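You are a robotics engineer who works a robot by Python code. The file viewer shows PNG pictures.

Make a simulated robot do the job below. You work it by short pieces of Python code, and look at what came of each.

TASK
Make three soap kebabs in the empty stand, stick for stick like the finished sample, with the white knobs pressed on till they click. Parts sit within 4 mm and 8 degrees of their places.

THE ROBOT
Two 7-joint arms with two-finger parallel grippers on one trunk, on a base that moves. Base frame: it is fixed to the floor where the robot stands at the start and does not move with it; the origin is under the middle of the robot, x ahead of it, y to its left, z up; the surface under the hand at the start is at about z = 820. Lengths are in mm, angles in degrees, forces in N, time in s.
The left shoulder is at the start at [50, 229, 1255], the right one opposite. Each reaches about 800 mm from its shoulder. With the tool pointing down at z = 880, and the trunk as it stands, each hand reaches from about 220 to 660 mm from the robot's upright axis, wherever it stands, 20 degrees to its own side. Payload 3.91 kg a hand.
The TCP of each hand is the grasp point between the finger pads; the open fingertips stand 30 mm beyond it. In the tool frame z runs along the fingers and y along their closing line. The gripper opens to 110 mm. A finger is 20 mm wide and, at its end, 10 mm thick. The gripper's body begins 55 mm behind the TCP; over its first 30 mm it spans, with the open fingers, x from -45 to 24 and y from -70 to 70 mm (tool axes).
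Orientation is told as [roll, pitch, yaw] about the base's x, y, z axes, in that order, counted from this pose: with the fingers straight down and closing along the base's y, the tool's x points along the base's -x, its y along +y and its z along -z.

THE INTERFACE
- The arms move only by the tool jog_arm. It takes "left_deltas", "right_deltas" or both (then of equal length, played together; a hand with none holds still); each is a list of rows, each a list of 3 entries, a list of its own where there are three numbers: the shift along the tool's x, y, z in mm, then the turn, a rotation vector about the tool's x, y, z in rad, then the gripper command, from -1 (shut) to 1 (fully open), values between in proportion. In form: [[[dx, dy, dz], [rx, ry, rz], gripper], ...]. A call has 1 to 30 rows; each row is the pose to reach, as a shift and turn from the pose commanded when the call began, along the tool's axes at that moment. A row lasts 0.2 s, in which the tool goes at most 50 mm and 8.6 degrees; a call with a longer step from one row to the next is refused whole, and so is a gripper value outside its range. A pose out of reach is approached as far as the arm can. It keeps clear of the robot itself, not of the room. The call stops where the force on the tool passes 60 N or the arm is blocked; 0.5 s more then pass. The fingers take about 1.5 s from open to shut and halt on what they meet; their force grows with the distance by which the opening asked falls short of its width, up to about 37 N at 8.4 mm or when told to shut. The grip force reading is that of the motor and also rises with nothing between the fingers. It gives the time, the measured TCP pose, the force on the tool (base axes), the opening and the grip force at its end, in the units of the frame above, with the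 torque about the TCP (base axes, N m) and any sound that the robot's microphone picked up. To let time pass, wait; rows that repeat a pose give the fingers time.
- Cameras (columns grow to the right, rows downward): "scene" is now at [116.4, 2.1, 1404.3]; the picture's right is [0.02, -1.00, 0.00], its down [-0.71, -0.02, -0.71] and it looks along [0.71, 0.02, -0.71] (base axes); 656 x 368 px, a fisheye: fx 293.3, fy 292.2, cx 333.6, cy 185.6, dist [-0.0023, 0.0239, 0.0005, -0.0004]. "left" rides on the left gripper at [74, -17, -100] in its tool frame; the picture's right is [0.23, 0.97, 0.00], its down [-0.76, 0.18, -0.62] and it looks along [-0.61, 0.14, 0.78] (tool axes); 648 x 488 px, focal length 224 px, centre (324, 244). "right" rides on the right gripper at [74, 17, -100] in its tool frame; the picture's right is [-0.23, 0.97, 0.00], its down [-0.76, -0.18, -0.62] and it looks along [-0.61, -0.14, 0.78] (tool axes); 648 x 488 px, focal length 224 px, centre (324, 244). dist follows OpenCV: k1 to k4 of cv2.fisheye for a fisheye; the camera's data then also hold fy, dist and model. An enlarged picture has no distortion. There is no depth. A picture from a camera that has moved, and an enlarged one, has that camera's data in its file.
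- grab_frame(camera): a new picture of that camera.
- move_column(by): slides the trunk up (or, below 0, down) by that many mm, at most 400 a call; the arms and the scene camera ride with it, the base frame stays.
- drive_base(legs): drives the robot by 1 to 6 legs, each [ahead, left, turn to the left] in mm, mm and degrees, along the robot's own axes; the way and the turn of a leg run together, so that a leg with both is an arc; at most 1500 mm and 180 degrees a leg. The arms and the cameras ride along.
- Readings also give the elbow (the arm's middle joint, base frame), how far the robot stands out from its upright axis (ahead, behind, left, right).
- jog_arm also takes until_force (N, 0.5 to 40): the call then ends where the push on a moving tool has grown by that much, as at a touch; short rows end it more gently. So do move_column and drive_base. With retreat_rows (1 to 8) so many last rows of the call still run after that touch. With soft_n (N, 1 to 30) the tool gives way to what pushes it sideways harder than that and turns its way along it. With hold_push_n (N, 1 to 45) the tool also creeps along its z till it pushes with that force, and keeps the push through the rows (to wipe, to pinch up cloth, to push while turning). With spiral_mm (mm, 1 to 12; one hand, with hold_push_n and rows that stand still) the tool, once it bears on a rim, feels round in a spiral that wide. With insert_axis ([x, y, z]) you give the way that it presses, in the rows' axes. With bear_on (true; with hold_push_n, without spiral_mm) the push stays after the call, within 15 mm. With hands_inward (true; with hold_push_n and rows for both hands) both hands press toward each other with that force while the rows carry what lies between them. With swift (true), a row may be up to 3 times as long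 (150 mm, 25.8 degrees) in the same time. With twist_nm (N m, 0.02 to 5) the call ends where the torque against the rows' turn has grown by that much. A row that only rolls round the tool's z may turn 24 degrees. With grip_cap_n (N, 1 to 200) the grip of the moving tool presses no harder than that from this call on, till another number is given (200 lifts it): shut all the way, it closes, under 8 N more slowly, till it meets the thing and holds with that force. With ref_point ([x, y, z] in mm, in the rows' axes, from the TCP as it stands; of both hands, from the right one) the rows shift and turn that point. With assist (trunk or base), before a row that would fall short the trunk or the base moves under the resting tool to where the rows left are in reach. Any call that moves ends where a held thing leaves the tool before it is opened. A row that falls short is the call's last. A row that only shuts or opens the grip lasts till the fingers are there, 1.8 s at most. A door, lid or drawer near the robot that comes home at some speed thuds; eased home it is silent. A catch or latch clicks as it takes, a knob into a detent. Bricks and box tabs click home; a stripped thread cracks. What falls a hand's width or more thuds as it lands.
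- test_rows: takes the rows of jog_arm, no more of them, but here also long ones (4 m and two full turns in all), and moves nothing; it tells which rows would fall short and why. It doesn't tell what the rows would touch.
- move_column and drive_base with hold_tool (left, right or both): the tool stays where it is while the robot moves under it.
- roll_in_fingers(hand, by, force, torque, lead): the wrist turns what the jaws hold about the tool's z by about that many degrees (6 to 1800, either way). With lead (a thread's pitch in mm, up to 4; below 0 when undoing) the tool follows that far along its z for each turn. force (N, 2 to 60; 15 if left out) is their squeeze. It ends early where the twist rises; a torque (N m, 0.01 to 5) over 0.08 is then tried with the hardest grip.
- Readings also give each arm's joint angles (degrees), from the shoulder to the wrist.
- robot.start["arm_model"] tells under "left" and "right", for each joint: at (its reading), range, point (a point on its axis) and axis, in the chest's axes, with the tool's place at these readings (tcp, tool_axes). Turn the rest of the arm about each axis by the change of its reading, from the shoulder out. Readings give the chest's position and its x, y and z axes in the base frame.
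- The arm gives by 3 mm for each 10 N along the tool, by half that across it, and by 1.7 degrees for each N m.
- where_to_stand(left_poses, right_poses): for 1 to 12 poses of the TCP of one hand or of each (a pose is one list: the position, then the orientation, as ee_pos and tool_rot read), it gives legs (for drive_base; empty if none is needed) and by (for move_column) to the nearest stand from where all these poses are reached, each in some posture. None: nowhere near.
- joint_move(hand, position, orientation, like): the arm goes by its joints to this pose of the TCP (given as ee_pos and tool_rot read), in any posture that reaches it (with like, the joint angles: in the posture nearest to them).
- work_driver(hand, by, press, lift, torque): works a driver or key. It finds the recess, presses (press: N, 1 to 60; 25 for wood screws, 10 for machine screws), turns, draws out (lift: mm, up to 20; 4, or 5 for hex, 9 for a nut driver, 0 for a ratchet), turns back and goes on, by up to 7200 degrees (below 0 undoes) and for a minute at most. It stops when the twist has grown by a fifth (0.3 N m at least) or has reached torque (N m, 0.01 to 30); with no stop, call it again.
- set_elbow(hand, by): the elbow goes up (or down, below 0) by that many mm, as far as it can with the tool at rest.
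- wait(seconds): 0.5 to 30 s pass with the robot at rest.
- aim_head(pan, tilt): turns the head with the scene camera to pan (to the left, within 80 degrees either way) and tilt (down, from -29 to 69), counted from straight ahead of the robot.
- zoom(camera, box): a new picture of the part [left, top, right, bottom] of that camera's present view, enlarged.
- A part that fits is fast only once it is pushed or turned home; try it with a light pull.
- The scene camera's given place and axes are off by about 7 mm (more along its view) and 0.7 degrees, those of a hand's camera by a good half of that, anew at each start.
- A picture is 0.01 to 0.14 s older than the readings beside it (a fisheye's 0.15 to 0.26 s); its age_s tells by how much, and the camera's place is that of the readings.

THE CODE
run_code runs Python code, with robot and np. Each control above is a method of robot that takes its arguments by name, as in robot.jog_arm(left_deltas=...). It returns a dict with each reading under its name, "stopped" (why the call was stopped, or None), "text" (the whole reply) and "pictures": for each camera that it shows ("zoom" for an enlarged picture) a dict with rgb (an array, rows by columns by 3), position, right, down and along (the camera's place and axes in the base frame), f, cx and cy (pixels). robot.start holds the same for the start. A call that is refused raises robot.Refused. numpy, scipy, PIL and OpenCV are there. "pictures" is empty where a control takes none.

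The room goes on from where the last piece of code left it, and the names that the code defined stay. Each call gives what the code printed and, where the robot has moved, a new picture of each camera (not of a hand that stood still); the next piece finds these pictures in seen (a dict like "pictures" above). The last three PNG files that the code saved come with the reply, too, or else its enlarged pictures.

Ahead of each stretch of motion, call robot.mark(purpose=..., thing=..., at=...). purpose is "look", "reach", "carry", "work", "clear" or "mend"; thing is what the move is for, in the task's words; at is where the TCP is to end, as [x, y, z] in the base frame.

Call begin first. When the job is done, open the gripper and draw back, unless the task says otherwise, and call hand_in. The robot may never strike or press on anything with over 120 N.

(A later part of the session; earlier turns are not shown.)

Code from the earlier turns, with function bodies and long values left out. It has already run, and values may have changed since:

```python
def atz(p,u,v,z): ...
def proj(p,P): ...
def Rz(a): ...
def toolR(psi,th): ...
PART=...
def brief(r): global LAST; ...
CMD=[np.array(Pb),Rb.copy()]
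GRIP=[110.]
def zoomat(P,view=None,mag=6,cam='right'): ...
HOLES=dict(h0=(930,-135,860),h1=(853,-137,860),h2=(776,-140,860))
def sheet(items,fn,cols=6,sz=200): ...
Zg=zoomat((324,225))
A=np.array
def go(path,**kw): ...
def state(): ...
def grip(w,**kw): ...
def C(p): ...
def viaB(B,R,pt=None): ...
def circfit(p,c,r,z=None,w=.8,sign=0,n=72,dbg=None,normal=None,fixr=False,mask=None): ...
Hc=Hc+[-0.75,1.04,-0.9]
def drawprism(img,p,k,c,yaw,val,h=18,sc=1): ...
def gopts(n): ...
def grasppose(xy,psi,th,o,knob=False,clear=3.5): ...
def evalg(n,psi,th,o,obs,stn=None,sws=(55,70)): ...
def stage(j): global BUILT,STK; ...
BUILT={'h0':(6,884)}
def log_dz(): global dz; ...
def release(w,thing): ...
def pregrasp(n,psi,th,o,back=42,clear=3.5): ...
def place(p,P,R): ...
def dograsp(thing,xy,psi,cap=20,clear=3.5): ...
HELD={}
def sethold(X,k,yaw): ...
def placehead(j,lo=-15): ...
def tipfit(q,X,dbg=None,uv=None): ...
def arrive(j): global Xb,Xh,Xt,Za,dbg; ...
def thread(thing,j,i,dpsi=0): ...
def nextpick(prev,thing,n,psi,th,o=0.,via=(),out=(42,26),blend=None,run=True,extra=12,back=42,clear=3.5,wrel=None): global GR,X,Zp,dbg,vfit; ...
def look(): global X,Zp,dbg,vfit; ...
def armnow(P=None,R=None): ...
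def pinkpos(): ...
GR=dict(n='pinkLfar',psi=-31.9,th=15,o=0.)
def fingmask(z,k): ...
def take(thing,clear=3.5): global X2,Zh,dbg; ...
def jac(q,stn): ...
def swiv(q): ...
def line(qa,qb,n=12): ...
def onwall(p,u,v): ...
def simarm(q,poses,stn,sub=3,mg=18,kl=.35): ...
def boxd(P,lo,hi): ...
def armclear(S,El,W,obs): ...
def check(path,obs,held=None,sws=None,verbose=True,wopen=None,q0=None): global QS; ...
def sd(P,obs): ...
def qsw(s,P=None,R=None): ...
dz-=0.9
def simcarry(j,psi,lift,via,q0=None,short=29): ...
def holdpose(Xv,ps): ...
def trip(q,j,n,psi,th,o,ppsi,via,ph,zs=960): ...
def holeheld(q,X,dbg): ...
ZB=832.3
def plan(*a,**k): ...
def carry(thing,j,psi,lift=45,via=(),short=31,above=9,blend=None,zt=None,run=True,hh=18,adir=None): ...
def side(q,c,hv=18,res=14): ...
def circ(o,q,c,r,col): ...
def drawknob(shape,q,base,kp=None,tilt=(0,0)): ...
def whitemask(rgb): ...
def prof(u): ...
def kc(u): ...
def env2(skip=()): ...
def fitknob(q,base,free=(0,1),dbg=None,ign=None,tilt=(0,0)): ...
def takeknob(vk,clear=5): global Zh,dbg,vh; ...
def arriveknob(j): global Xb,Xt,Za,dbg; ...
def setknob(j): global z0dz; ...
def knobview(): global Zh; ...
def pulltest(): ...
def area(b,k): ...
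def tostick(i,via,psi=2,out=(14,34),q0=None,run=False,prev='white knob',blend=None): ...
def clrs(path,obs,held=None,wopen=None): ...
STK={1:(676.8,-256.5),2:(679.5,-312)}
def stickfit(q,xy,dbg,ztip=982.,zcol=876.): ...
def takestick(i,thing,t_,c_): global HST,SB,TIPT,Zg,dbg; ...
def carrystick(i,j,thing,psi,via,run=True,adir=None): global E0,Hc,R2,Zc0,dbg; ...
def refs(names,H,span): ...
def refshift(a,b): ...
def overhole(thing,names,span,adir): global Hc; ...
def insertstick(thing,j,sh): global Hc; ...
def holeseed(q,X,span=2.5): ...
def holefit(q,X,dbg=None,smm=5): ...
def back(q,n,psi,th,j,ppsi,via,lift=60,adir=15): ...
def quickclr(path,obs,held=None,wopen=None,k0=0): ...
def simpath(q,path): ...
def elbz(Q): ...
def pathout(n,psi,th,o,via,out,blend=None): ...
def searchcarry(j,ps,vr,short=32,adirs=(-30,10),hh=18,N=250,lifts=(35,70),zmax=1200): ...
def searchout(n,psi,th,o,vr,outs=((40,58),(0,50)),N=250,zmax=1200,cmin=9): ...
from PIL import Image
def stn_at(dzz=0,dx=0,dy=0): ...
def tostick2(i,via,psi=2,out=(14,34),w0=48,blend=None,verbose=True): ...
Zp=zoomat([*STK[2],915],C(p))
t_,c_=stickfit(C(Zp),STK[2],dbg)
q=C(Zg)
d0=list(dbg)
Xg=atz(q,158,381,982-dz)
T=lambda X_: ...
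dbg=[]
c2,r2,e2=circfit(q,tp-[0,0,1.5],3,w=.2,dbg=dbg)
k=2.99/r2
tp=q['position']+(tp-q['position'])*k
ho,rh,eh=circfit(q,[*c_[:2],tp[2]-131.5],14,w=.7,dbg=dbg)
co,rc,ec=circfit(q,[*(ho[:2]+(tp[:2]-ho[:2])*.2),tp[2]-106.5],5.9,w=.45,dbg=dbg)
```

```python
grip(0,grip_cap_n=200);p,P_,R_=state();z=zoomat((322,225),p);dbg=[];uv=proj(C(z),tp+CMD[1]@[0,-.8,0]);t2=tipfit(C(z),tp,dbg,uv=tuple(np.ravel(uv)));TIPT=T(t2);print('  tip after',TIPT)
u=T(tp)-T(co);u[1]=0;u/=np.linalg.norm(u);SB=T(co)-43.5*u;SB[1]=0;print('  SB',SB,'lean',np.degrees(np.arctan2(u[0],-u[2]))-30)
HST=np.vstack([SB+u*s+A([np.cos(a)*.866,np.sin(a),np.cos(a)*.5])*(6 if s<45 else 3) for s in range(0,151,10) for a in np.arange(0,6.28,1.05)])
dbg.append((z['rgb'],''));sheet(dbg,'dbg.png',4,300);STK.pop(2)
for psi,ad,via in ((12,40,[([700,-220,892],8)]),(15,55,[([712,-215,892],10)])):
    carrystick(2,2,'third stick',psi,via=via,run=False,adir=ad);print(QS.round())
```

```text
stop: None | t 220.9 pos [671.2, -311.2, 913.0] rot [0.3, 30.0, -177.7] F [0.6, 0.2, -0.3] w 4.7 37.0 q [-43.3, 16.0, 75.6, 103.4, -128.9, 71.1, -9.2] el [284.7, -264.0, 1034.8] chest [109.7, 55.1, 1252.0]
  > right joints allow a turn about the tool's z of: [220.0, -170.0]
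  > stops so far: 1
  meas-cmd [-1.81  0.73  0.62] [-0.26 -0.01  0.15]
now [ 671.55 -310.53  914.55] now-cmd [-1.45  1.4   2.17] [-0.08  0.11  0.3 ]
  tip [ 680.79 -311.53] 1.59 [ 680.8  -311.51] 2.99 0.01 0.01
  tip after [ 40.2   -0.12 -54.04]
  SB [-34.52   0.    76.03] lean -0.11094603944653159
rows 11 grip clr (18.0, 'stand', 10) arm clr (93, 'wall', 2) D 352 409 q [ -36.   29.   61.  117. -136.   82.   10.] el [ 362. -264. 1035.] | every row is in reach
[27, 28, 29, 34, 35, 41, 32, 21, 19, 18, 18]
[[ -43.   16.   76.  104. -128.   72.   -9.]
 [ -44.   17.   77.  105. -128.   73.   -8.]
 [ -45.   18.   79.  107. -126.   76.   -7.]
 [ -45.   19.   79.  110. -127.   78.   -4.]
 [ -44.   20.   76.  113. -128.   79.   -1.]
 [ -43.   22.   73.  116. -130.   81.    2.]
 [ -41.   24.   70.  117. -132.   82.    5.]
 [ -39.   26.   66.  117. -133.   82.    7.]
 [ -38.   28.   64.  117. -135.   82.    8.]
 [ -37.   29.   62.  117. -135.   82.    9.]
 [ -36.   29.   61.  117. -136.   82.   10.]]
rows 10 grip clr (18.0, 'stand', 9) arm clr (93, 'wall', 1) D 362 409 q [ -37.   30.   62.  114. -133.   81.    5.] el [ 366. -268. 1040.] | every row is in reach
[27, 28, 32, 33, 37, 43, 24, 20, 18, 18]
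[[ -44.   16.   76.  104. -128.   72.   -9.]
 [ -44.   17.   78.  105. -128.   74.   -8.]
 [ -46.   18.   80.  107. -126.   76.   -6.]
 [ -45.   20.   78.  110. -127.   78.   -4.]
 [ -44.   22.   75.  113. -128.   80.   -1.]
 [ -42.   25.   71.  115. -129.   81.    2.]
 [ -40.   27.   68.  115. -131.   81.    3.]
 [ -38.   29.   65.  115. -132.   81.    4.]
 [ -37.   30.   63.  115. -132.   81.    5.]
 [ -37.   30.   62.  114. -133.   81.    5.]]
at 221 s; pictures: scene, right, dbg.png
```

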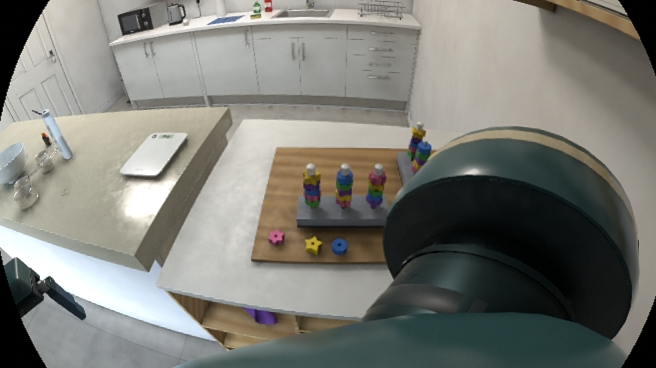

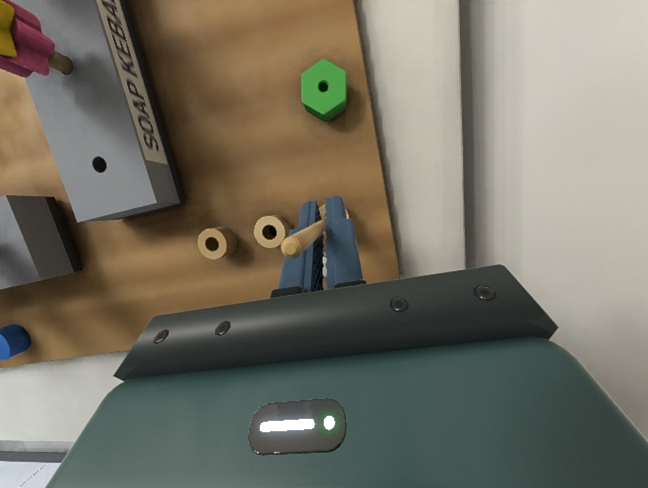

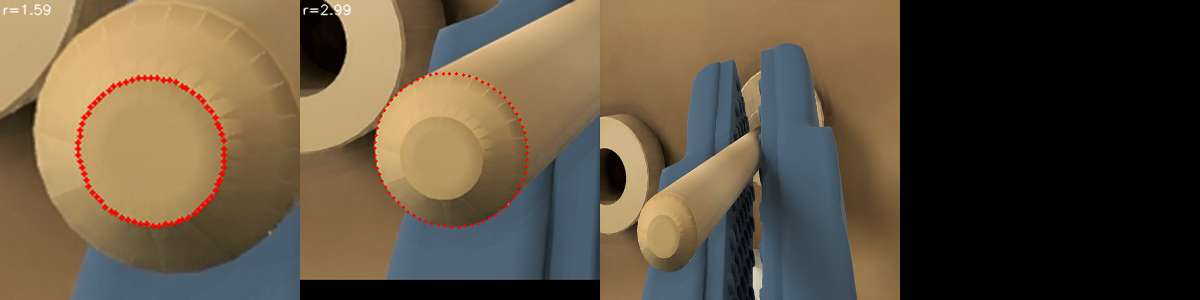

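```python
psi,ad=12,36
R2_=toolR(psi,30);H=HOLES['h2'];Bp=A([H[0],H[1],886])-Rz(ad)@[29,0,0];Pt=viaB(Bp,R2_)
toolpt=lambda X_:CMD[0]+CMD[1]@(R2_.T@(A(X_,float)-Pt))
p,_,_=state();qq=C(p)
print([np.round(proj(qq,toolpt([H[0]+7*np.cos(a),H[1]+7*np.sin(a),868]))).tolist() for a in (0,1.57,3.14,4.7)],[ (n,np.round(proj(qq,toolpt([*PART[n],850]))).tolist()) for n in ('greenR','purpR')])
carrystick(2,2,'third stick',psi,via=[([700,-220,892],8)],adir=ad)
```

```text
now [ 671.55 -310.53  914.55] now-cmd [-1.45  1.4   2.17] [-0.08  0.11  0.3 ]
[[317.0, 186.0], [310.0, 193.0], [317.0, 200.0], [324.0, 193.0]] [('greenR', [517.0, 166.0]), ('purpR', [480.0, 11.0])]
rows 11 grip clr (18.0, 'stand', 10) arm clr (93, 'wall', 2) D 351 409 q [ -36.   29.   61.  117. -136.   82.   10.] el [ 362. -263. 1035.] | every row is in reach
[27, 28, 29, 34, 35, 42, 32, 21, 19, 18, 18]
stop: None | t 223.5 pos [722.3, -150.6, 971.4] rot [0.0, 29.9, -168.1] F [-0.2, -0.3, 0.1] w 4.7 36.9 q [-36.5, 29.0, 61.3, 117.3, -135.6, 82.4, 10.0] el [359.9, -263.0, 1036.6] chest [109.8, 55.1, 1252.6]
  > right joints allow a turn about the tool's z of: [200.0, -200.0]
  > stops so far: 1
  meas-cmd [-0.23 -0.83  2.3 ] [-0.02  0.1  -0.1 ]
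now [ 721.65 -149.03  971.91] now-cmd [-0.88  0.75  2.81] [ 0.04  0.17 -0.09]
  hole [ 755.02 -130.92  865.7 ] 6.389307980109928 0.048485959505442544
  tip [ 730.12 -147.99] 1.59 [ 730.14 -147.98] 3.0 0.01 0.01
  tip moved [ 0.   -0.05  0.  ]
at 223 s; pictures: scene, right, dbg.png
```

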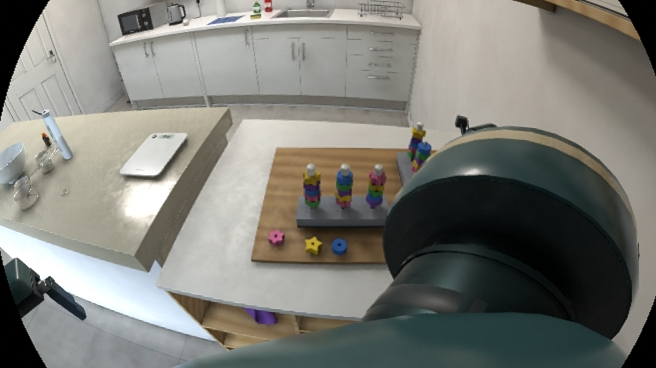

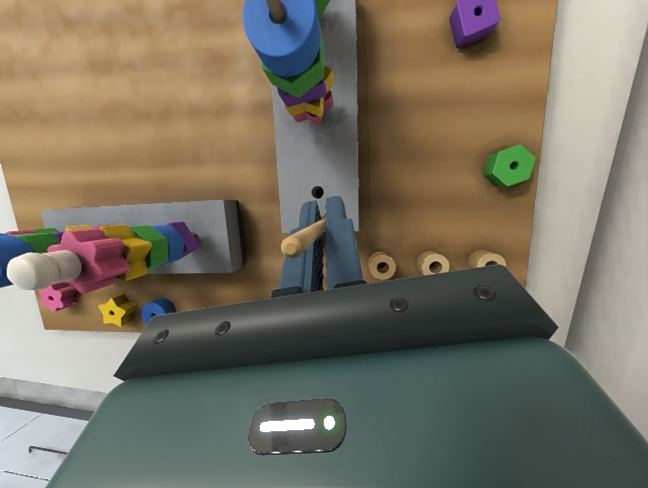

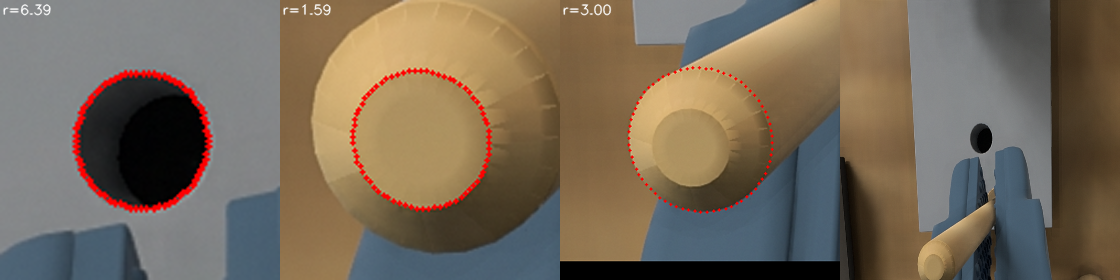

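```python
HN='h2';r0_=refs(['greenR','purpR'],Hc,(0,40,5,90));print(r0_)
sh=overhole('third stick',['greenR','purpR'],(0,40,5,90),ad)
```

```text
{'greenR': (array([ 782.18, -319.65,  848.  ]), array([ 741.15, -163.16, 1092.47])), 'purpR': (array([ 914.31, -272.06,  848.  ]), array([ 741.15, -163.16, 1092.47])), 1: (np.float64(-0.16666666666666696), array([  15.44,   71.52, -226.77])), -1: (np.float64(0.0), array([  15.44,   -8.48, -226.77]))}
rows 5 grip clr (35.9, 'kh1', 4) arm clr (113, 'wall', 0) D 355 374 q [ -33.   32.   56.  112. -138.   80.   11.] el [ 385. -255. 1032.] | every row is in reach
stop: None | t 224.8 pos [746.5, -132.7, 955.4] rot [0.0, 29.9, -168.1] F [0.4, -0.5, -0.7] w 4.7 36.7 q [-32.6, 32.2, 55.7, 112.2, -138.4, 80.1, 11.6] el [385.2, -256.2, 1033.5] chest [109.8, 55.1, 1252.6]
  > right joints allow a turn about the tool's z of: [190.0, -200.0]
  > stops so far: 1
  meas-cmd [-0.58 -0.09  1.6 ] [-0.02  0.1  -0.1 ]
  shift [-0.37 -0.3   0.35] res [-0.05  0.05  0.04  0.04  0.06 -0.15]
at 225 s; pictures: scene, right, 682_zoom.png, 683_zoom.png, 684_zoom.png
```

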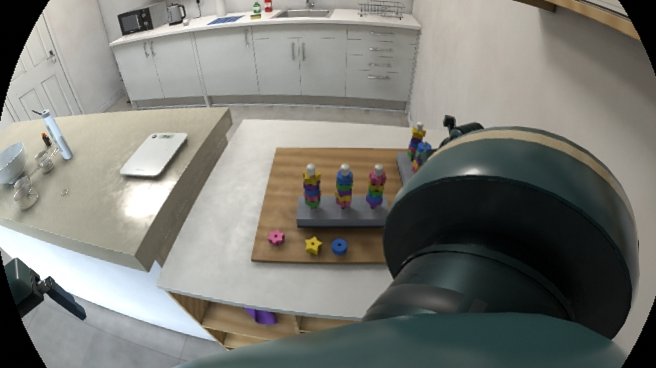

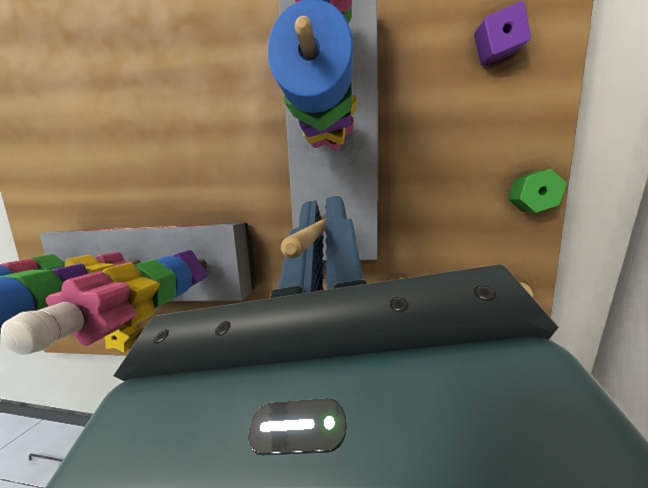

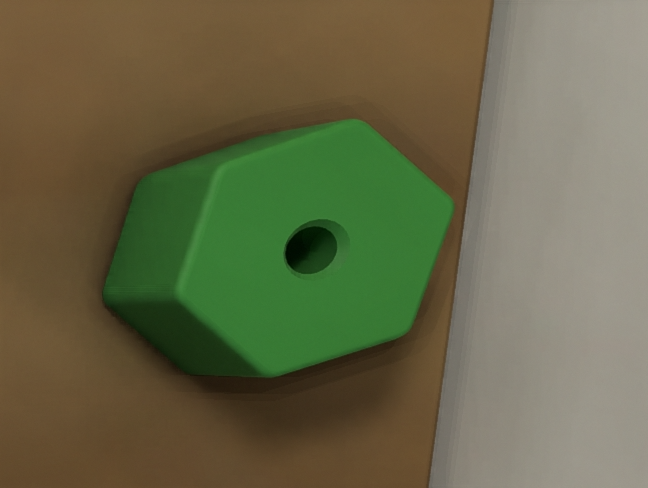

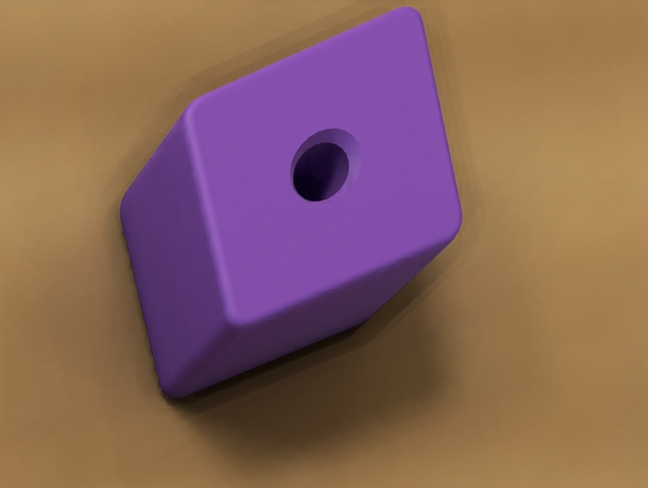

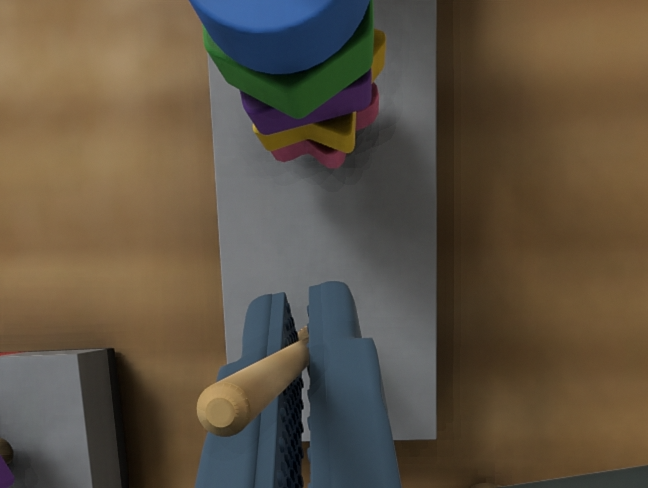

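```python
zb=insertstick('third stick',2,sh);HELD.update(k='stick');GR['ppsi']=psi
for ps_ in (-20,-10,0,10):
    for th in (12,20,25,30): print('knobN',ps_,th,evalg('knobN',ps_,th,0,env2(('knobN',))))
```

```text
rows 16 grip clr (19.2, 'stand', 15) arm clr (122, 'wall', 0) D 375 388 q [ -32.   30.   52.  109. -141.   74.   10.] el [ 375. -249. 1024.] | every row is in reach
stop: stopped in row 16 (right hand): the force on the tool changed by as much as was asked; the commanded pose now lies on the row's line, as far along as the tool got | t 228.6 pos [747.5, -131.6, 923.7] rot [0.1, 29.9, -168.1] F [-0.2, -1.4, 1.1] w 4.7 36.8 q [-32.3, 30.0, 52.5, 109.4, -140.7, 75.2, 10.5] el [377.7, -249.2, 1023.8] chest [109.6, 55.1, 1252.5]
  > right joints allow a turn about the tool's z of: [190.0, -210.0]
  > stops so far: 1
  > stopped in row 16 (right hand): the force on the tool changed by as much as was asked; the commanded pose now lies on the row's line, as far along as the tool got
  meas-cmd [0. 0. 0.] [0. 0. 0.]
  bottom z 840.6
knobN -20 12 (415, 11, 'hold1', [106, 69], 'wall', 12, 1)
knobN -20 20 (396, 10, 'hold1', [114, 75], 'wall', 12, 1)
knobN -20 25 (386, 10, 'hold1', [121, 80], 'wall', 11, 1)
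knobN -20 30 (379, 10, 'hold1', [129, 86], 'wall', 12, 1)
knobN -10 12 (418, 11, 'hold1', [105, 69], 'wall', 12, 1)
knobN -10 20 (401, 11, 'hold1', [114, 75], 'wall', 11, 1)
knobN -10 25 (393, 10, 'hold1', [121, 80], 'wall', 11, 1)
knobN -10 30 (386, 10, 'hold1', [128, 87], 'wall', 11, 1)
knobN 0 12 (422, 13, 'hold2', [105, 69], 'wall', 12, 1)
knobN 0 20 (408, 12, 'hold2', [111, 75], 'wall', 11, 1)
knobN 0 25 (401, 12, 'hold2', [111, 80], 'wall', 11, 1)
knobN 0 30 (397, 11, 'hold2', [110, 87], 'wall', 11, 1)
knobN 10 12 (427, 10, 'hold2', [104, 68], 'wall', 12, 1)
knobN 10 20 (416, 9, 'hold2', [99, 74], 'wall', 11, 1)
knobN 10 25 (412, 8, 'hold2', [95, 79], 'wall', 11, 1)
knobN 10 30 (409, 8, 'hold2', [92, 85], 'wall', 11, 1)
at 229 s; pictures: scene, right
```

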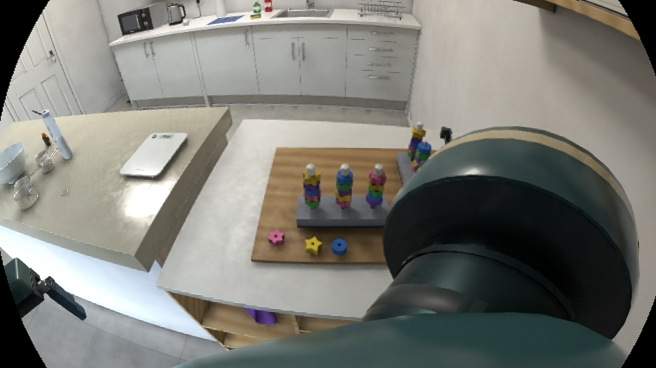

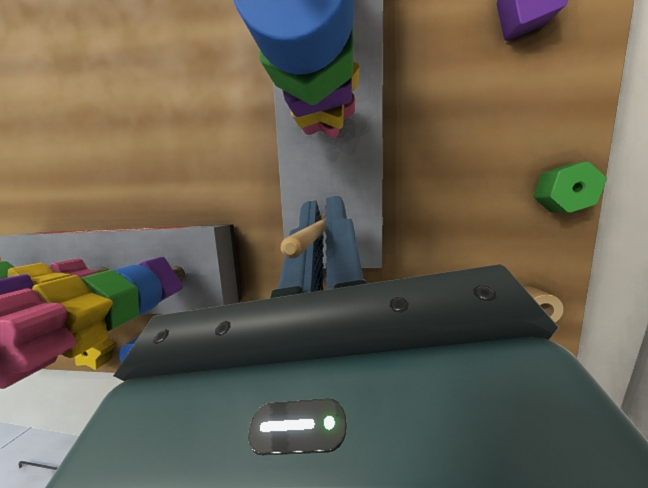

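```python
searchout('knobN',0,22,0,[((620,690),(-250,-180),(915,950),(0,12),(22,30))],outs=((35,60),(0,15)),N=120,cmin=5)
kw=dict(via=[([655,-222,930],5,26)],out=(45,5),blend=[25,60],extra=13,clear=5)
plan('third stick','white knob','knobN',0,22,**kw);print(QS.round())
```

```text
120
(8, 24, 'knobN', 1053, [-49.0, 13.0, 73.0, 111.0, -129.0, 77.0, -1.0], [38.0, 5.0], [([654.0, -222.0, 946.0], 1, 28)])
(8, 24, 'knobN', 1054, [-49.0, 13.0, 73.0, 111.0, -129.0, 77.0, -1.0], [50.0, 6.0], [([666.0, -231.0, 945.0], 9, 30)])
(8, 24, 'knobN', 1054, [-49.0, 13.0, 73.0, 111.0, -129.0, 77.0, -1.0], [50.0, 12.0], [([642.0, -245.0, 930.0], 8, 28)])
(8, 24, 'knobN', 1054, [-49.0, 13.0, 73.0, 111.0, -129.0, 77.0, -2.0], [41.0, 5.0], [([655.0, -206.0, 935.0], 12, 25)])
(8, 24, 'knobN', 1056, [-49.0, 13.0, 73.0, 111.0, -129.0, 77.0, -2.0], [60.0, 1.0], [([649.0, -225.0, 938.0], 11, 25)])
(8, 24, 'knobN', 1055, [-49.0, 13.0, 73.0, 111.0, -129.0, 77.0, -2.0], [57.0, 2.0], [([642.0, -245.0, 940.0], 7, 26)])
(8, 24, 'knobN', 1054, [-49.0, 13.0, 73.0, 111.0, -129.0, 77.0, -2.0], [36.0, 15.0], [([684.0, -248.0, 943.0], 11, 25)])
(8, 24, 'knobN', 1053, [-49.0, 13.0, 73.0, 111.0, -129.0, 77.0, -2.0], [41.0, 3.0], [([628.0, -221.0, 932.0], 8, 29)])
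rows 8 grip clr (8.7, 'knh2', 0) arm clr (95, 'wall', 5) D 346 380 q [ -49.   13.   73.  111. -129.   77.   -1.] el [ 255. -274. 1052.] | every row is in reach
   at grasp [ -45.   13.   69.  105. -132.   72.   -4.] [ 263. -262. 1038.] (np.float64(109.3386344169777), 'wall') (405, 12, 'hold2', [111, 77], 'wall', 11, 1)
[[ -34.   29.   53.  111. -140.   75.   10.]
 [ -37.   25.   55.  116. -140.   75.   10.]
 [ -41.   21.   60.  118. -138.   76.    9.]
 [ -44.   18.   64.  119. -135.   77.    7.]
 [ -47.   16.   68.  117. -132.   77.    5.]
 [ -49.   14.   71.  114. -130.   76.    2.]
 [ -49.   13.   72.  112. -129.   76.   -0.]
 [ -49.   13.   73.  111. -129.   77.   -1.]]
at 229 s; pictures: scene
```

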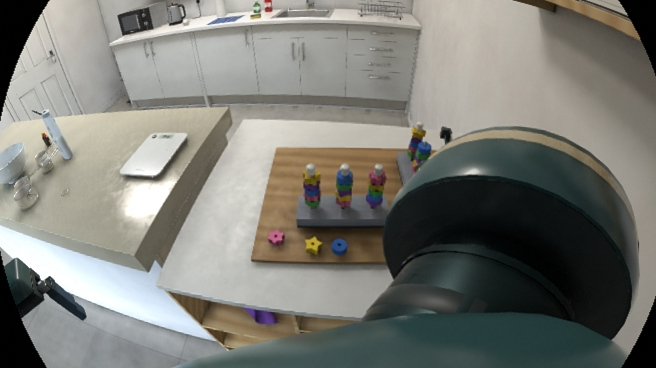

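```python
nextpick('third stick','white knob','knobN',0,22,**kw)
dbg=[];vk=fitknob(C(Zp),[*PART['knobN'],ZB-dz],dbg=dbg);print(vk);dbg.append((Zp['rgb'],''));sheet(dbg,'dbg.png',3,360)
```

```text
rows 8 grip clr (8.7, 'knh2', 0) arm clr (95, 'wall', 5) D 346 380 q [ -49.   13.   73.  111. -129.   77.   -1.] el [ 255. -274. 1052.] | every row is in reach
stop: None | t 229.4 pos [747.3, -131.5, 923.9] rot [0.1, 29.9, -168.1] F [0.1, -1.3, -0.1] w 25.7 0.0 q [-32.1, 30.1, 52.3, 109.2, -140.8, 75.2, 10.6] el [377.6, -251.6, 1028.4] chest [109.7, 55.1, 1252.6]
  > right joints allow a turn about the tool's z of: [190.0, -210.0]
  > stops so far: 1
  meas-cmd [0.59 1.4  1.8 ] [-0.11  0.08 -0.15]
stop: None | t 231.6 pos [626.8, -293.6, 911.7] rot [0.1, 21.9, 179.9] F [-0.5, 0.0, 0.2] w 33.9 0.0 q [-51.3, 13.8, 72.1, 110.8, -127.6, 75.3, 0.6] el [254.8, -280.3, 1063.7] chest [109.7, 55.1, 1252.6]
  > right joints allow a turn about the tool's z of: [210.0, -180.0]
  > stops so far: 1
  meas-cmd [2.28 2.48 1.61] [-0.09  0.1  -0.14]
now [ 625.07 -295.26  913.25] now-cmd [0.55 0.82 3.16] [ 0.02  0.31 -0.01]
[ 640.73 -296.6   830.69    0.      0.  ]
at 232 s; pictures: scene, right, dbg.png
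```

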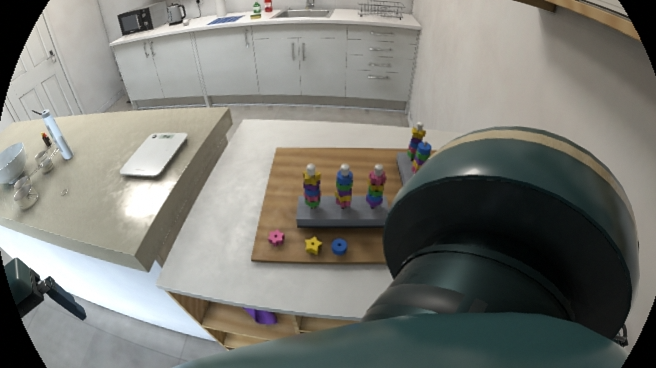

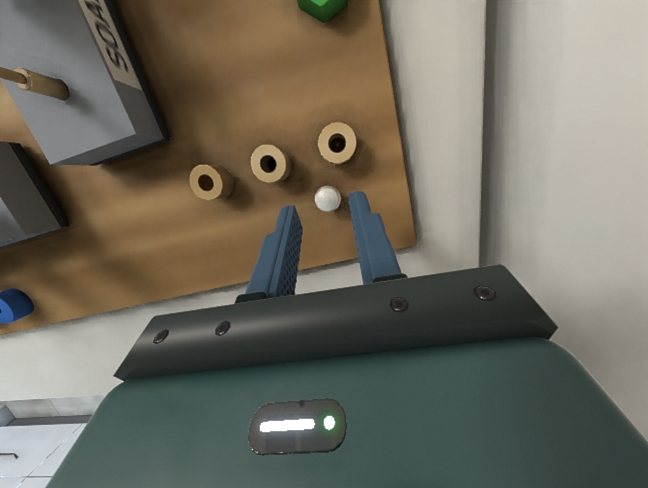

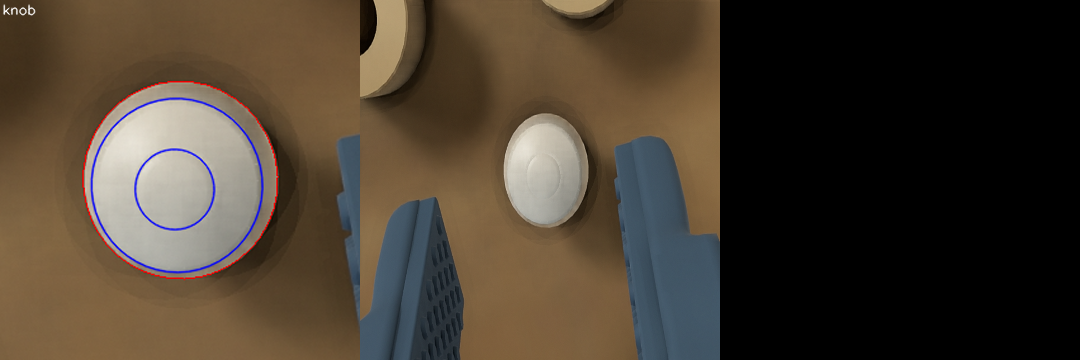

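```python
takeknob(vk)
searchcarry(1,22,[((740,810),(-240,-185),(990,1035),(10,25))],short=25,adirs=(20,60),hh=23,N=150,lifts=(35,70))
```

```text
rows 5 grip clr (11.7, 'hold2', 4) arm clr (96, 'wall', 0) D 383 406 q [ -46.   13.   69.  104. -132.   71.   -4.] el [ 263. -264. 1040.] | every row is in reach
stop: None | t 233.4 pos [635.1, -296.5, 867.9] rot [0.0, 21.9, -180.0] F [-0.1, 0.3, 0.3] w 19.1 36.6 q [-47.3, 13.6, 67.8, 104.4, -131.3, 70.4, -2.3] el [264.3, -270.8, 1048.8] chest [110.1, 54.4, 1254.0]
  > right joints allow a turn about the tool's z of: [210.0, -180.0]
  > stops so far: 1
  meas-cmd [2.24 0.1  0.65] [-0.   0.1  0. ]
now [ 634.09 -295.14  868.52] now-cmd [1.23 1.46 1.27] [-0.07  0.31 -0.03]
[ 640.87 -296.77  831.65    0.      0.  ]
[ 640.82 -296.68  831.17    0.      0.  ]
[ 640.86 -296.77  831.65   -0.     -0.  ]
[-6.02  0.13 36.22] 19.1
150
(11, 13, 'knh1', 1113, [-37.0, 54.0, 62.0, 98.0, -119.0, 89.0, 4.0], 47, 26, [([804.0, -188.0, 1004.0], 12)])
(11, 13, 'knh1', 1114, [-37.0, 54.0, 62.0, 97.0, -119.0, 89.0, 3.0], 41, 37, [([799.0, -201.0, 992.0], 11)])
(11, 13, 'knh1', 1115, [-37.0, 54.0, 62.0, 98.0, -119.0, 89.0, 5.0], 49, 25, [([801.0, -200.0, 1010.0], 11)])
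(11, 13, 'knh1', 1115, [-37.0, 54.0, 62.0, 98.0, -119.0, 89.0, 5.0], 60, 22, [([786.0, -199.0, 1004.0], 11)])
(11, 13, 'knh1', 1115, [-37.0, 54.0, 62.0, 98.0, -119.0, 88.0, 4.0], 56, 28, [([786.0, -205.0, 993.0], 15)])
(11, 13, 'knh1', 1116, [-38.0, 54.0, 62.0, 98.0, -118.0, 88.0, 5.0], 49, 27, [([762.0, -190.0, 1017.0], 10)])
(11, 13, 'knh1', 1116, [-38.0, 54.0, 62.0, 97.0, -118.0, 88.0, 4.0], 64, 33, [([741.0, -215.0, 990.0], 11)])
(11, 13, 'knh1', 1116, [-38.0, 54.0, 62.0, 98.0, -118.0, 88.0, 5.0], 67, 24, [([752.0, -204.0, 1007.0], 11)])
at 233 s; pictures: scene, right, dbg.png
```

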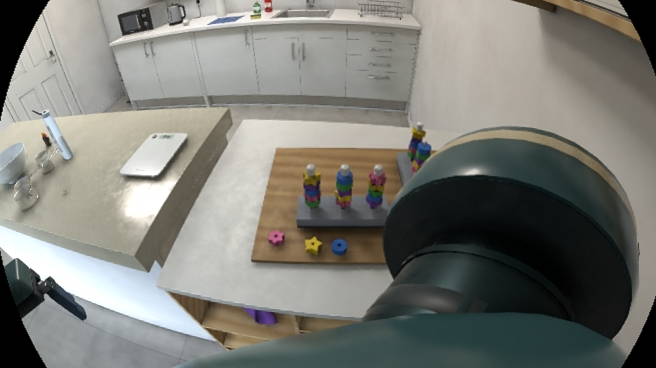

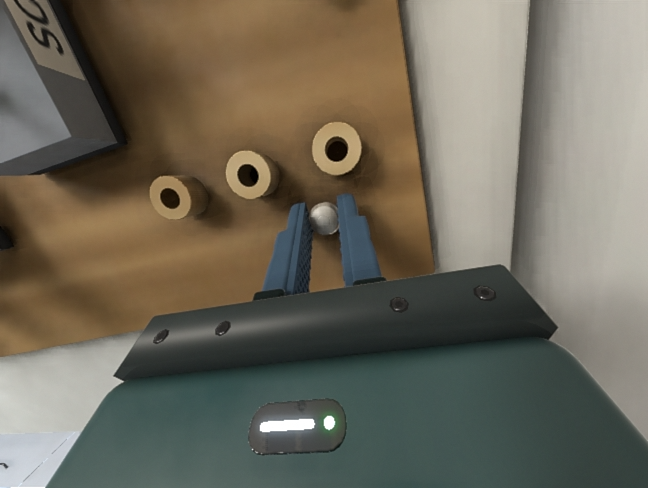

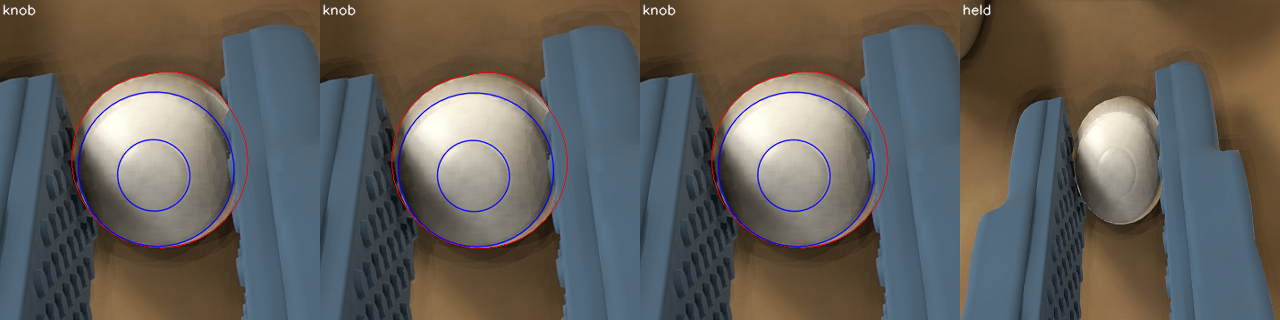

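```python
kw=dict(lift=50,via=[([775,-208,1008],14)],short=25,above=8,hh=23,adir=30)
pp=carry('white knob',1,22,run=False,**kw);print(clrs(pp,env2(),HELD['pts'],21))
carry('white knob',1,22,**kw);arriveknob(1)
```

```text
rows 11 grip clr (11.6, 'hold2', 0) arm clr (79, 'wall', 5) D 383 433 q [ -38.   55.   62.   97. -118.   88.    5.] el [ 471. -282. 1118.] | every row is in reach
[12, 18, 35, 57, 79, 77, 56, 37, 23, 17, 12]
rows 11 grip clr (11.6, 'hold2', 0) arm clr (79, 'wall', 5) D 383 433 q [ -38.   55.   62.   97. -118.   88.    5.] el [ 471. -282. 1118.] | every row is in reach
stop: None | t 236.1 pos [799.8, -140.6, 1034.3] rot [0.1, 22.2, -157.9] F [0.3, 0.3, -0.4] w 18.9 37.5 q [-41.0, 55.2, 63.1, 97.8, -116.7, 86.1, 5.6] el [471.9, -286.1, 1127.8] chest [110.1, 54.3, 1254.0]
  > right joints allow a turn about the tool's z of: [200.0, -180.0]
  > stops so far: 1
  meas-cmd [-0.46  2.14 -0.54] [-0.01 -0.22  0.06]
now [ 798.05 -142.06 1035.73] now-cmd [-2.21  0.68  0.89] [-0.08 -0.06 -0.04]
  tip [ 829.53 -128.73] 1.58 [ 829.58 -128.84] 3.1 0.02 0.05
  tip-hole [ 0.17 -1.36]
at 236 s; pictures: scene, right, dbg.png
```

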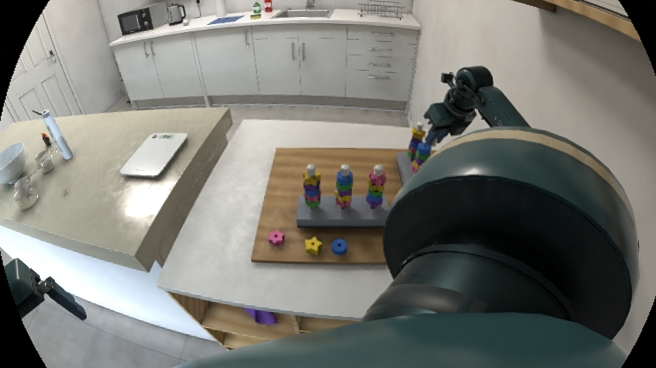

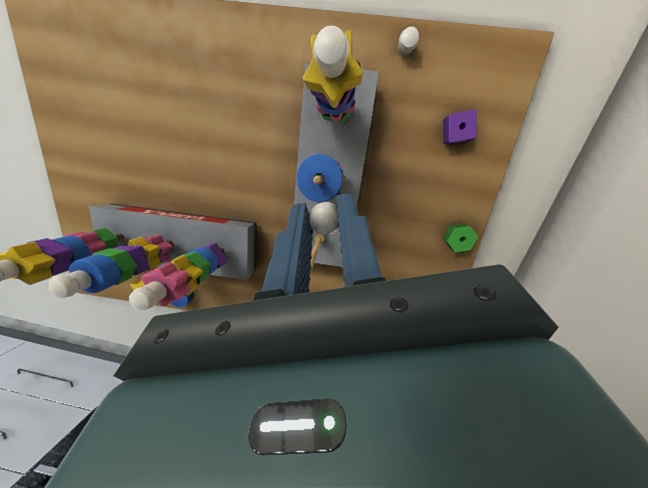

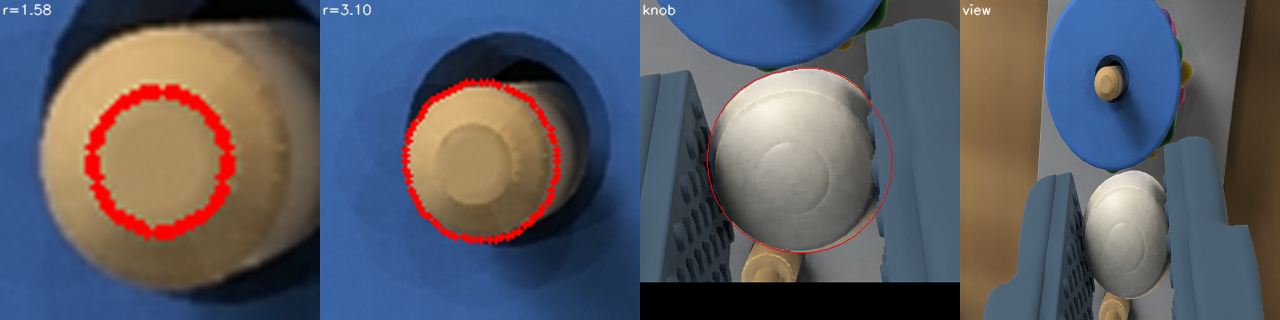

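```python
dz=1.0;arriveknob(1);setknob(1);print(LAST['text'][-400:])
Image.fromarray(knobview()).save('k.png')
```

```text
now [ 798.05 -142.06 1035.73] now-cmd [-2.21  0.68  0.89] [-0.08 -0.06 -0.04]
  tip [ 829.46 -128.56] 1.59 [ 829.51 -128.68] 3.12 0.02 0.05
  tip-hole [ 0.1 -1.2]
rows 18 grip clr (39.5, 'kh0', 17) arm clr (95, 'wall', 0) D 435 453 q [ -39.   59.   56.   92. -116.   81.    6.] el [ 487. -279. 1132.] | every row is in reach
stop: None | t 240.1 pos [820.3, -130.1, 1016.0] rot [0.1, 22.3, -157.9] F [-0.3, 0.8, 0.9] w 18.9 37.2 q [-38.6, 58.4, 56.7, 92.6, -116.6, 81.3, 6.0] el [486.6, -281.9, 1130.9] chest [109.9, 54.5, 1254.0]
  > right joints allow a turn about the tool's z of: [200.0, -180.0]
  > heard: snap
  > stops so far: 1
  meas-cmd [-1.72  1.33  1.16] [ 0.03 -0.31  0.06]
  knob base z 980.2 tip 991.0
86.6, -281.9, 1130.9]
right joints allow a turn about the tool's z of: [200.0, -180.0]
trunk travel left (down, up): [-473.0, 30.0]
robot x, y, heading: [108.6, 52.8, 52.2]
stands out: [454.0, 295.0, 503.0, 726.0]
chest position: [109.9, 54.5, 1254.0]
chest axes: [[0.6117, 0.7911, 0.0001], [-0.7911, 0.6117, -0.0003], [-0.0003, 0.0001, 1.0]]
head pan, tilt: [-49.9, 43.0]
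heard: snap
stops so far: 1
now [ 820.14 -130.28 1016.44] now-cmd [-1.88  1.15  1.6 ] [-0.   -0.05 -0.08]
at 240 s; pictures: scene, right, dbg.png, k.png
```

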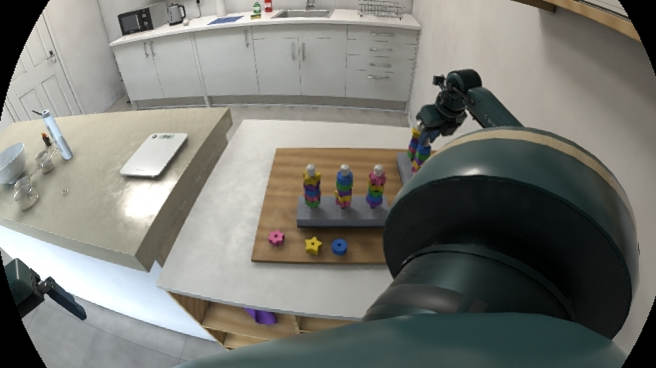

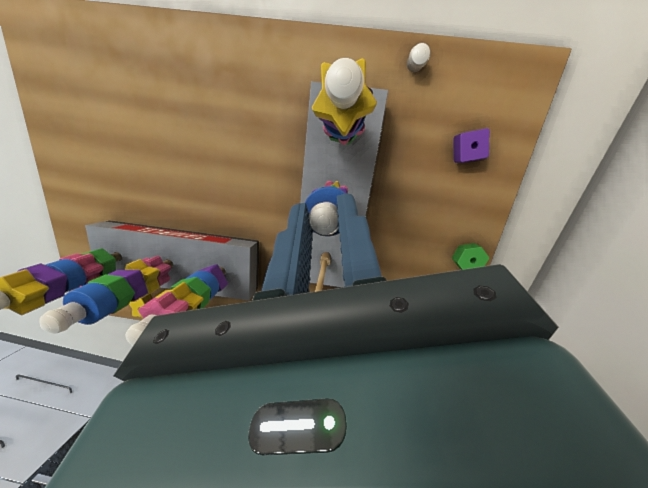

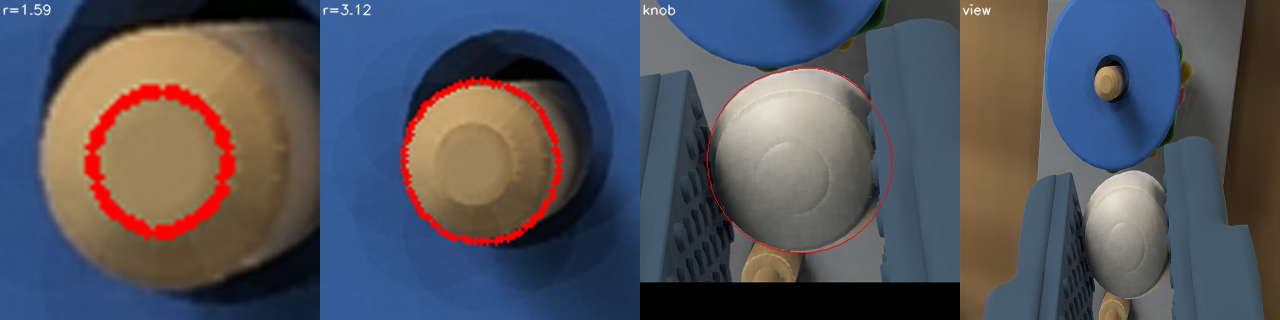

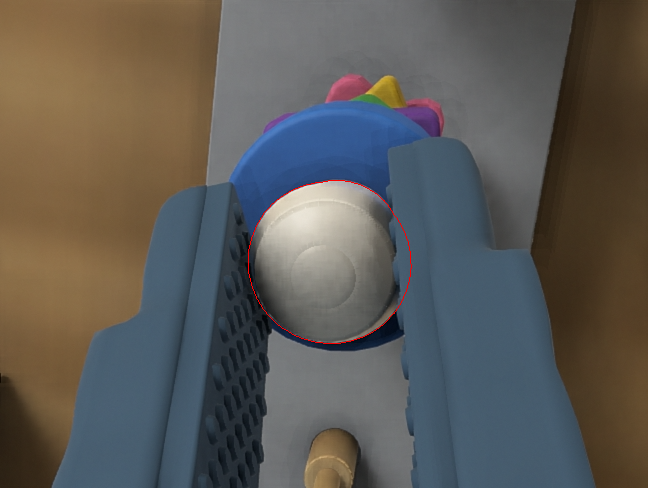

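```python
P0k,b0,b1,s1=pulltest()
def bluew(z):
    im=z['rgb'].astype(int);m=(im[...,2]>im[...,0]+70)&(im[...,2]>im[...,1]+40);ys,xs=np.nonzero(m);return m.sum(),ys.min(),ys.max(),xs.min(),xs.max()
print(bluew(b0),bluew(b1))
```

```text
stop: None | t 241.1 pos [822.1, -131.2, 1019.9] rot [-0.1, 22.0, -158.1] F [-0.5, 0.0, -0.9] w 18.9 37.1 q [-38.6, 58.7, 57.1, 92.2, -116.3, 81.8, 5.8] el [489.7, -279.4, 1133.5] chest [110.2, 54.4, 1253.9]
  > right joints allow a turn about the tool's z of: [200.0, -180.0]
  > stops so far: 1
  meas-cmd [0.08 0.23 1.06] [ 0.09  0.03 -0.06]
(np.int64(17567), np.int64(163), np.int64(321), np.int64(211), np.int64(447)) (np.int64(17650), np.int64(163), np.int64(321), np.int64(210), np.int64(447))
at 241 s; pictures: scene, k.png
```

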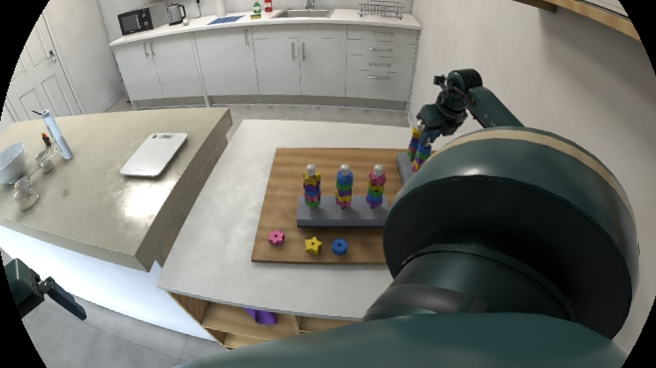

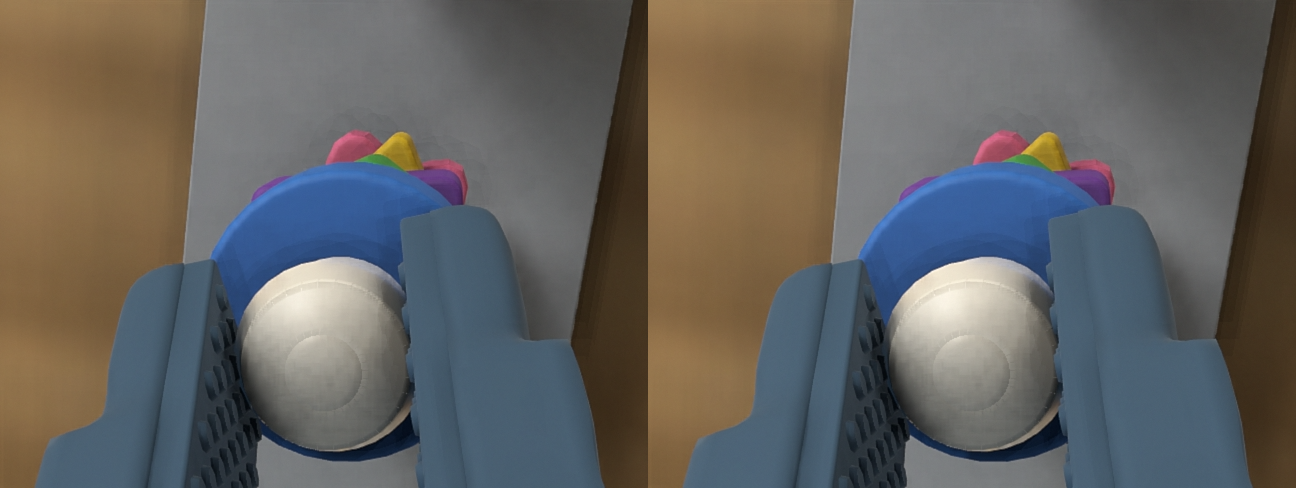

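```python
robot.mark(purpose='work',thing='white knob (set back)',at=P0k.tolist())
r=go([(P0k+[0,0,z],CMD[1],0) for z in(2.2,.8,0)],until_force=4);BUILT['h1']=(22,1004)
for th in (25,28,30,32,35,38): print(th,evalg('purpR',20,th,0,env2(('purpR',))))
searchout('purpR',20,32,0,[((830,880),(-270,-210),(960,1030),(18,24),(24,32))],outs=((0,25),(25,45)),N=120,cmin=5)
```

```text
stop: None | t 242.1 pos [821.5, -131.3, 1017.5] rot [-0.1, 22.1, -158.1] F [-0.8, 0.9, 1.8] w 18.9 37.6 q [-38.5, 58.5, 56.6, 92.2, -116.4, 81.3, 5.8] el [487.3, -274.5, 1131.4] chest [109.9, 54.5, 1254.0]
  > right joints allow a turn about the tool's z of: [200.0, -180.0]
  > stops so far: 1
  meas-cmd [-0.52  0.13  2.66] [ 0.12 -0.06 -0.06]
25 (608, 68, 'greenR', [111, 114], 'knh2', 61, 6)
28 (603, 64, 'greenR', [112, 112], 'wall', 59, 1)
30 (600, 61, 'greenR', [110, 110], 'wall', 55, 1)
32 (598, 58, 'greenR', [107, 107], 'wall', 52, 1)
35 (595, 53, 'greenR', [104, 104], 'wall', 48, 1)
38 (592, 49, 'greenR', [101, 101], 'wall', 46, 1)
61
(9, 12, 'knh1', 1133, [-23.0, 58.0, 50.0, 46.0, -109.0, 58.0, -36.0], [9.0, 28.0], [([872.0, -247.0, 1018.0], 20, 29)])
(9, 12, 'knh1', 1134, [-23.0, 58.0, 50.0, 46.0, -109.0, 58.0, -36.0], [9.0, 32.0], [([875.0, -263.0, 1013.0], 19, 27)])
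(9, 12, 'knh1', 1136, [-22.0, 57.0, 50.0, 46.0, -110.0, 58.0, -36.0], [2.0, 33.0], [([849.0, -246.0, 1023.0], 22, 29)])
(9, 12, 'knh1', 1131, [-22.0, 57.0, 50.0, 46.0, -110.0, 58.0, -36.0], [24.0, 45.0], [([830.0, -210.0, 1013.0], 20, 28)])
(9, 11, 'knh1', 1136, [-22.0, 57.0, 50.0, 46.0, -109.0, 58.0, -36.0], [0.0, 28.0], [([852.0, -228.0, 1029.0], 22, 29)])
(9, 11, 'knh1', 1135, [-23.0, 58.0, 50.0, 46.0, -108.0, 57.0, -36.0], [22.0, 33.0], [([862.0, -233.0, 1025.0], 21, 24)])
(9, 9, 'knh1', 1132, [-22.0, 57.0, 50.0, 46.0, -109.0, 58.0, -36.0], [13.0, 31.0], [([858.0, -237.0, 1016.0], 22, 30)])
(9, 9, 'knh1', 1132, [-22.0, 57.0, 50.0, 46.0, -110.0, 58.0, -36.0], [9.0, 25.0], [([842.0, -241.0, 1007.0], 21, 32)])
at 242 s; pictures: scene
```

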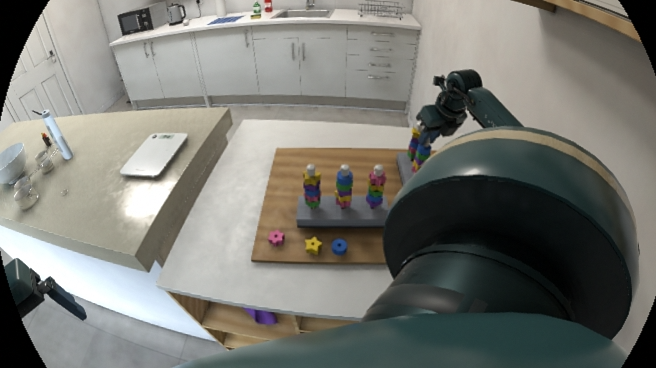

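```python
kw=dict(via=[([852,-240,1022],21,28)],out=(8,40),blend=[22,70],wrel=38,clear=4)
plan('white knob','purple soap','purpR',20,32,**kw)
GRIP0=GRIP[0];pp=nextpick('white knob','purple soap','purpR',20,32,run=False,**kw);print(clrs(pp,env2()))
nextpick('white knob','purple soap','purpR',20,32,**kw)
```

```text
rows 9 grip clr (6.5, 'knh1', 1) arm clr (97, 'wall', 3) D 447 576 q [ -22.   57.   50.   46. -109.   58.  -36.] el [ 506. -248. 1106.] | every row is in reach
   at grasp [  -9.   59.   41.   32. -109.   53.  -45.] [ 531. -218. 1103.] (np.float64(107.65955155863173), 'wall') (598, 58, 'greenR', [107, 107], 'wall', 52, 1)
rows 9 grip clr (6.5, 'knh1', 1) arm clr (97, 'wall', 3) D 447 576 q [ -22.   57.   50.   46. -109.   58.  -36.] el [ 506. -248. 1106.] | every row is in reach
[7, 15, 11, 39, 63, 71, 54, 34, 27]
rows 9 grip clr (6.5, 'knh1', 1) arm clr (97, 'wall', 3) D 447 576 q [ -22.   57.   50.   46. -109.   58.  -36.] el [ 506. -248. 1106.] | every row is in reach
stop: None | t 242.7 pos [821.1, -130.9, 1016.1] rot [-0.1, 22.1, -158.1] F [1.1, -0.3, 0.0] w 38.1 0.0 q [-38.5, 58.5, 56.5, 92.2, -116.5, 81.2, 5.8] el [487.3, -274.5, 1131.4] chest [110.1, 54.4, 1253.9]
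  > right joints allow a turn about the tool's z of: [200.0, -180.0]
  > stops so far: 1
  meas-cmd [-0.92  0.53  1.26] [ 0.12 -0.06 -0.06]
stop: None | t 244.9 pos [890.0, -279.1, 907.3] rot [0.0, 32.1, -160.0] F [0.0, -0.8, -0.4] w 42.0 0.0 q [-23.5, 57.1, 50.5, 47.5, -108.8, 57.7, -35.3] el [505.1, -247.4, 1105.6] chest [110.1, 54.3, 1254.0]
  > right joints allow a turn about the tool's z of: [220.0, -130.0]
  > stops so far: 1
  meas-cmd [-1.34  1.14 -0.11] [ 0.03 -0.09  0.  ]
now [ 888.21 -278.21  907.68] now-cmd [-3.12  2.03  0.27] [0.09 0.07 0.04]
  hole [ 914.78 -273.74] 3.52 [ 914.78 -273.76] 4.53 0.02 0.02
  fit [ 914.78 -273.75   64.6    17.  ] map (np.float64(912.6736942910978), np.float64(-272.47184684528935))
at 245 s; pictures: scene, right, dbg.png
```

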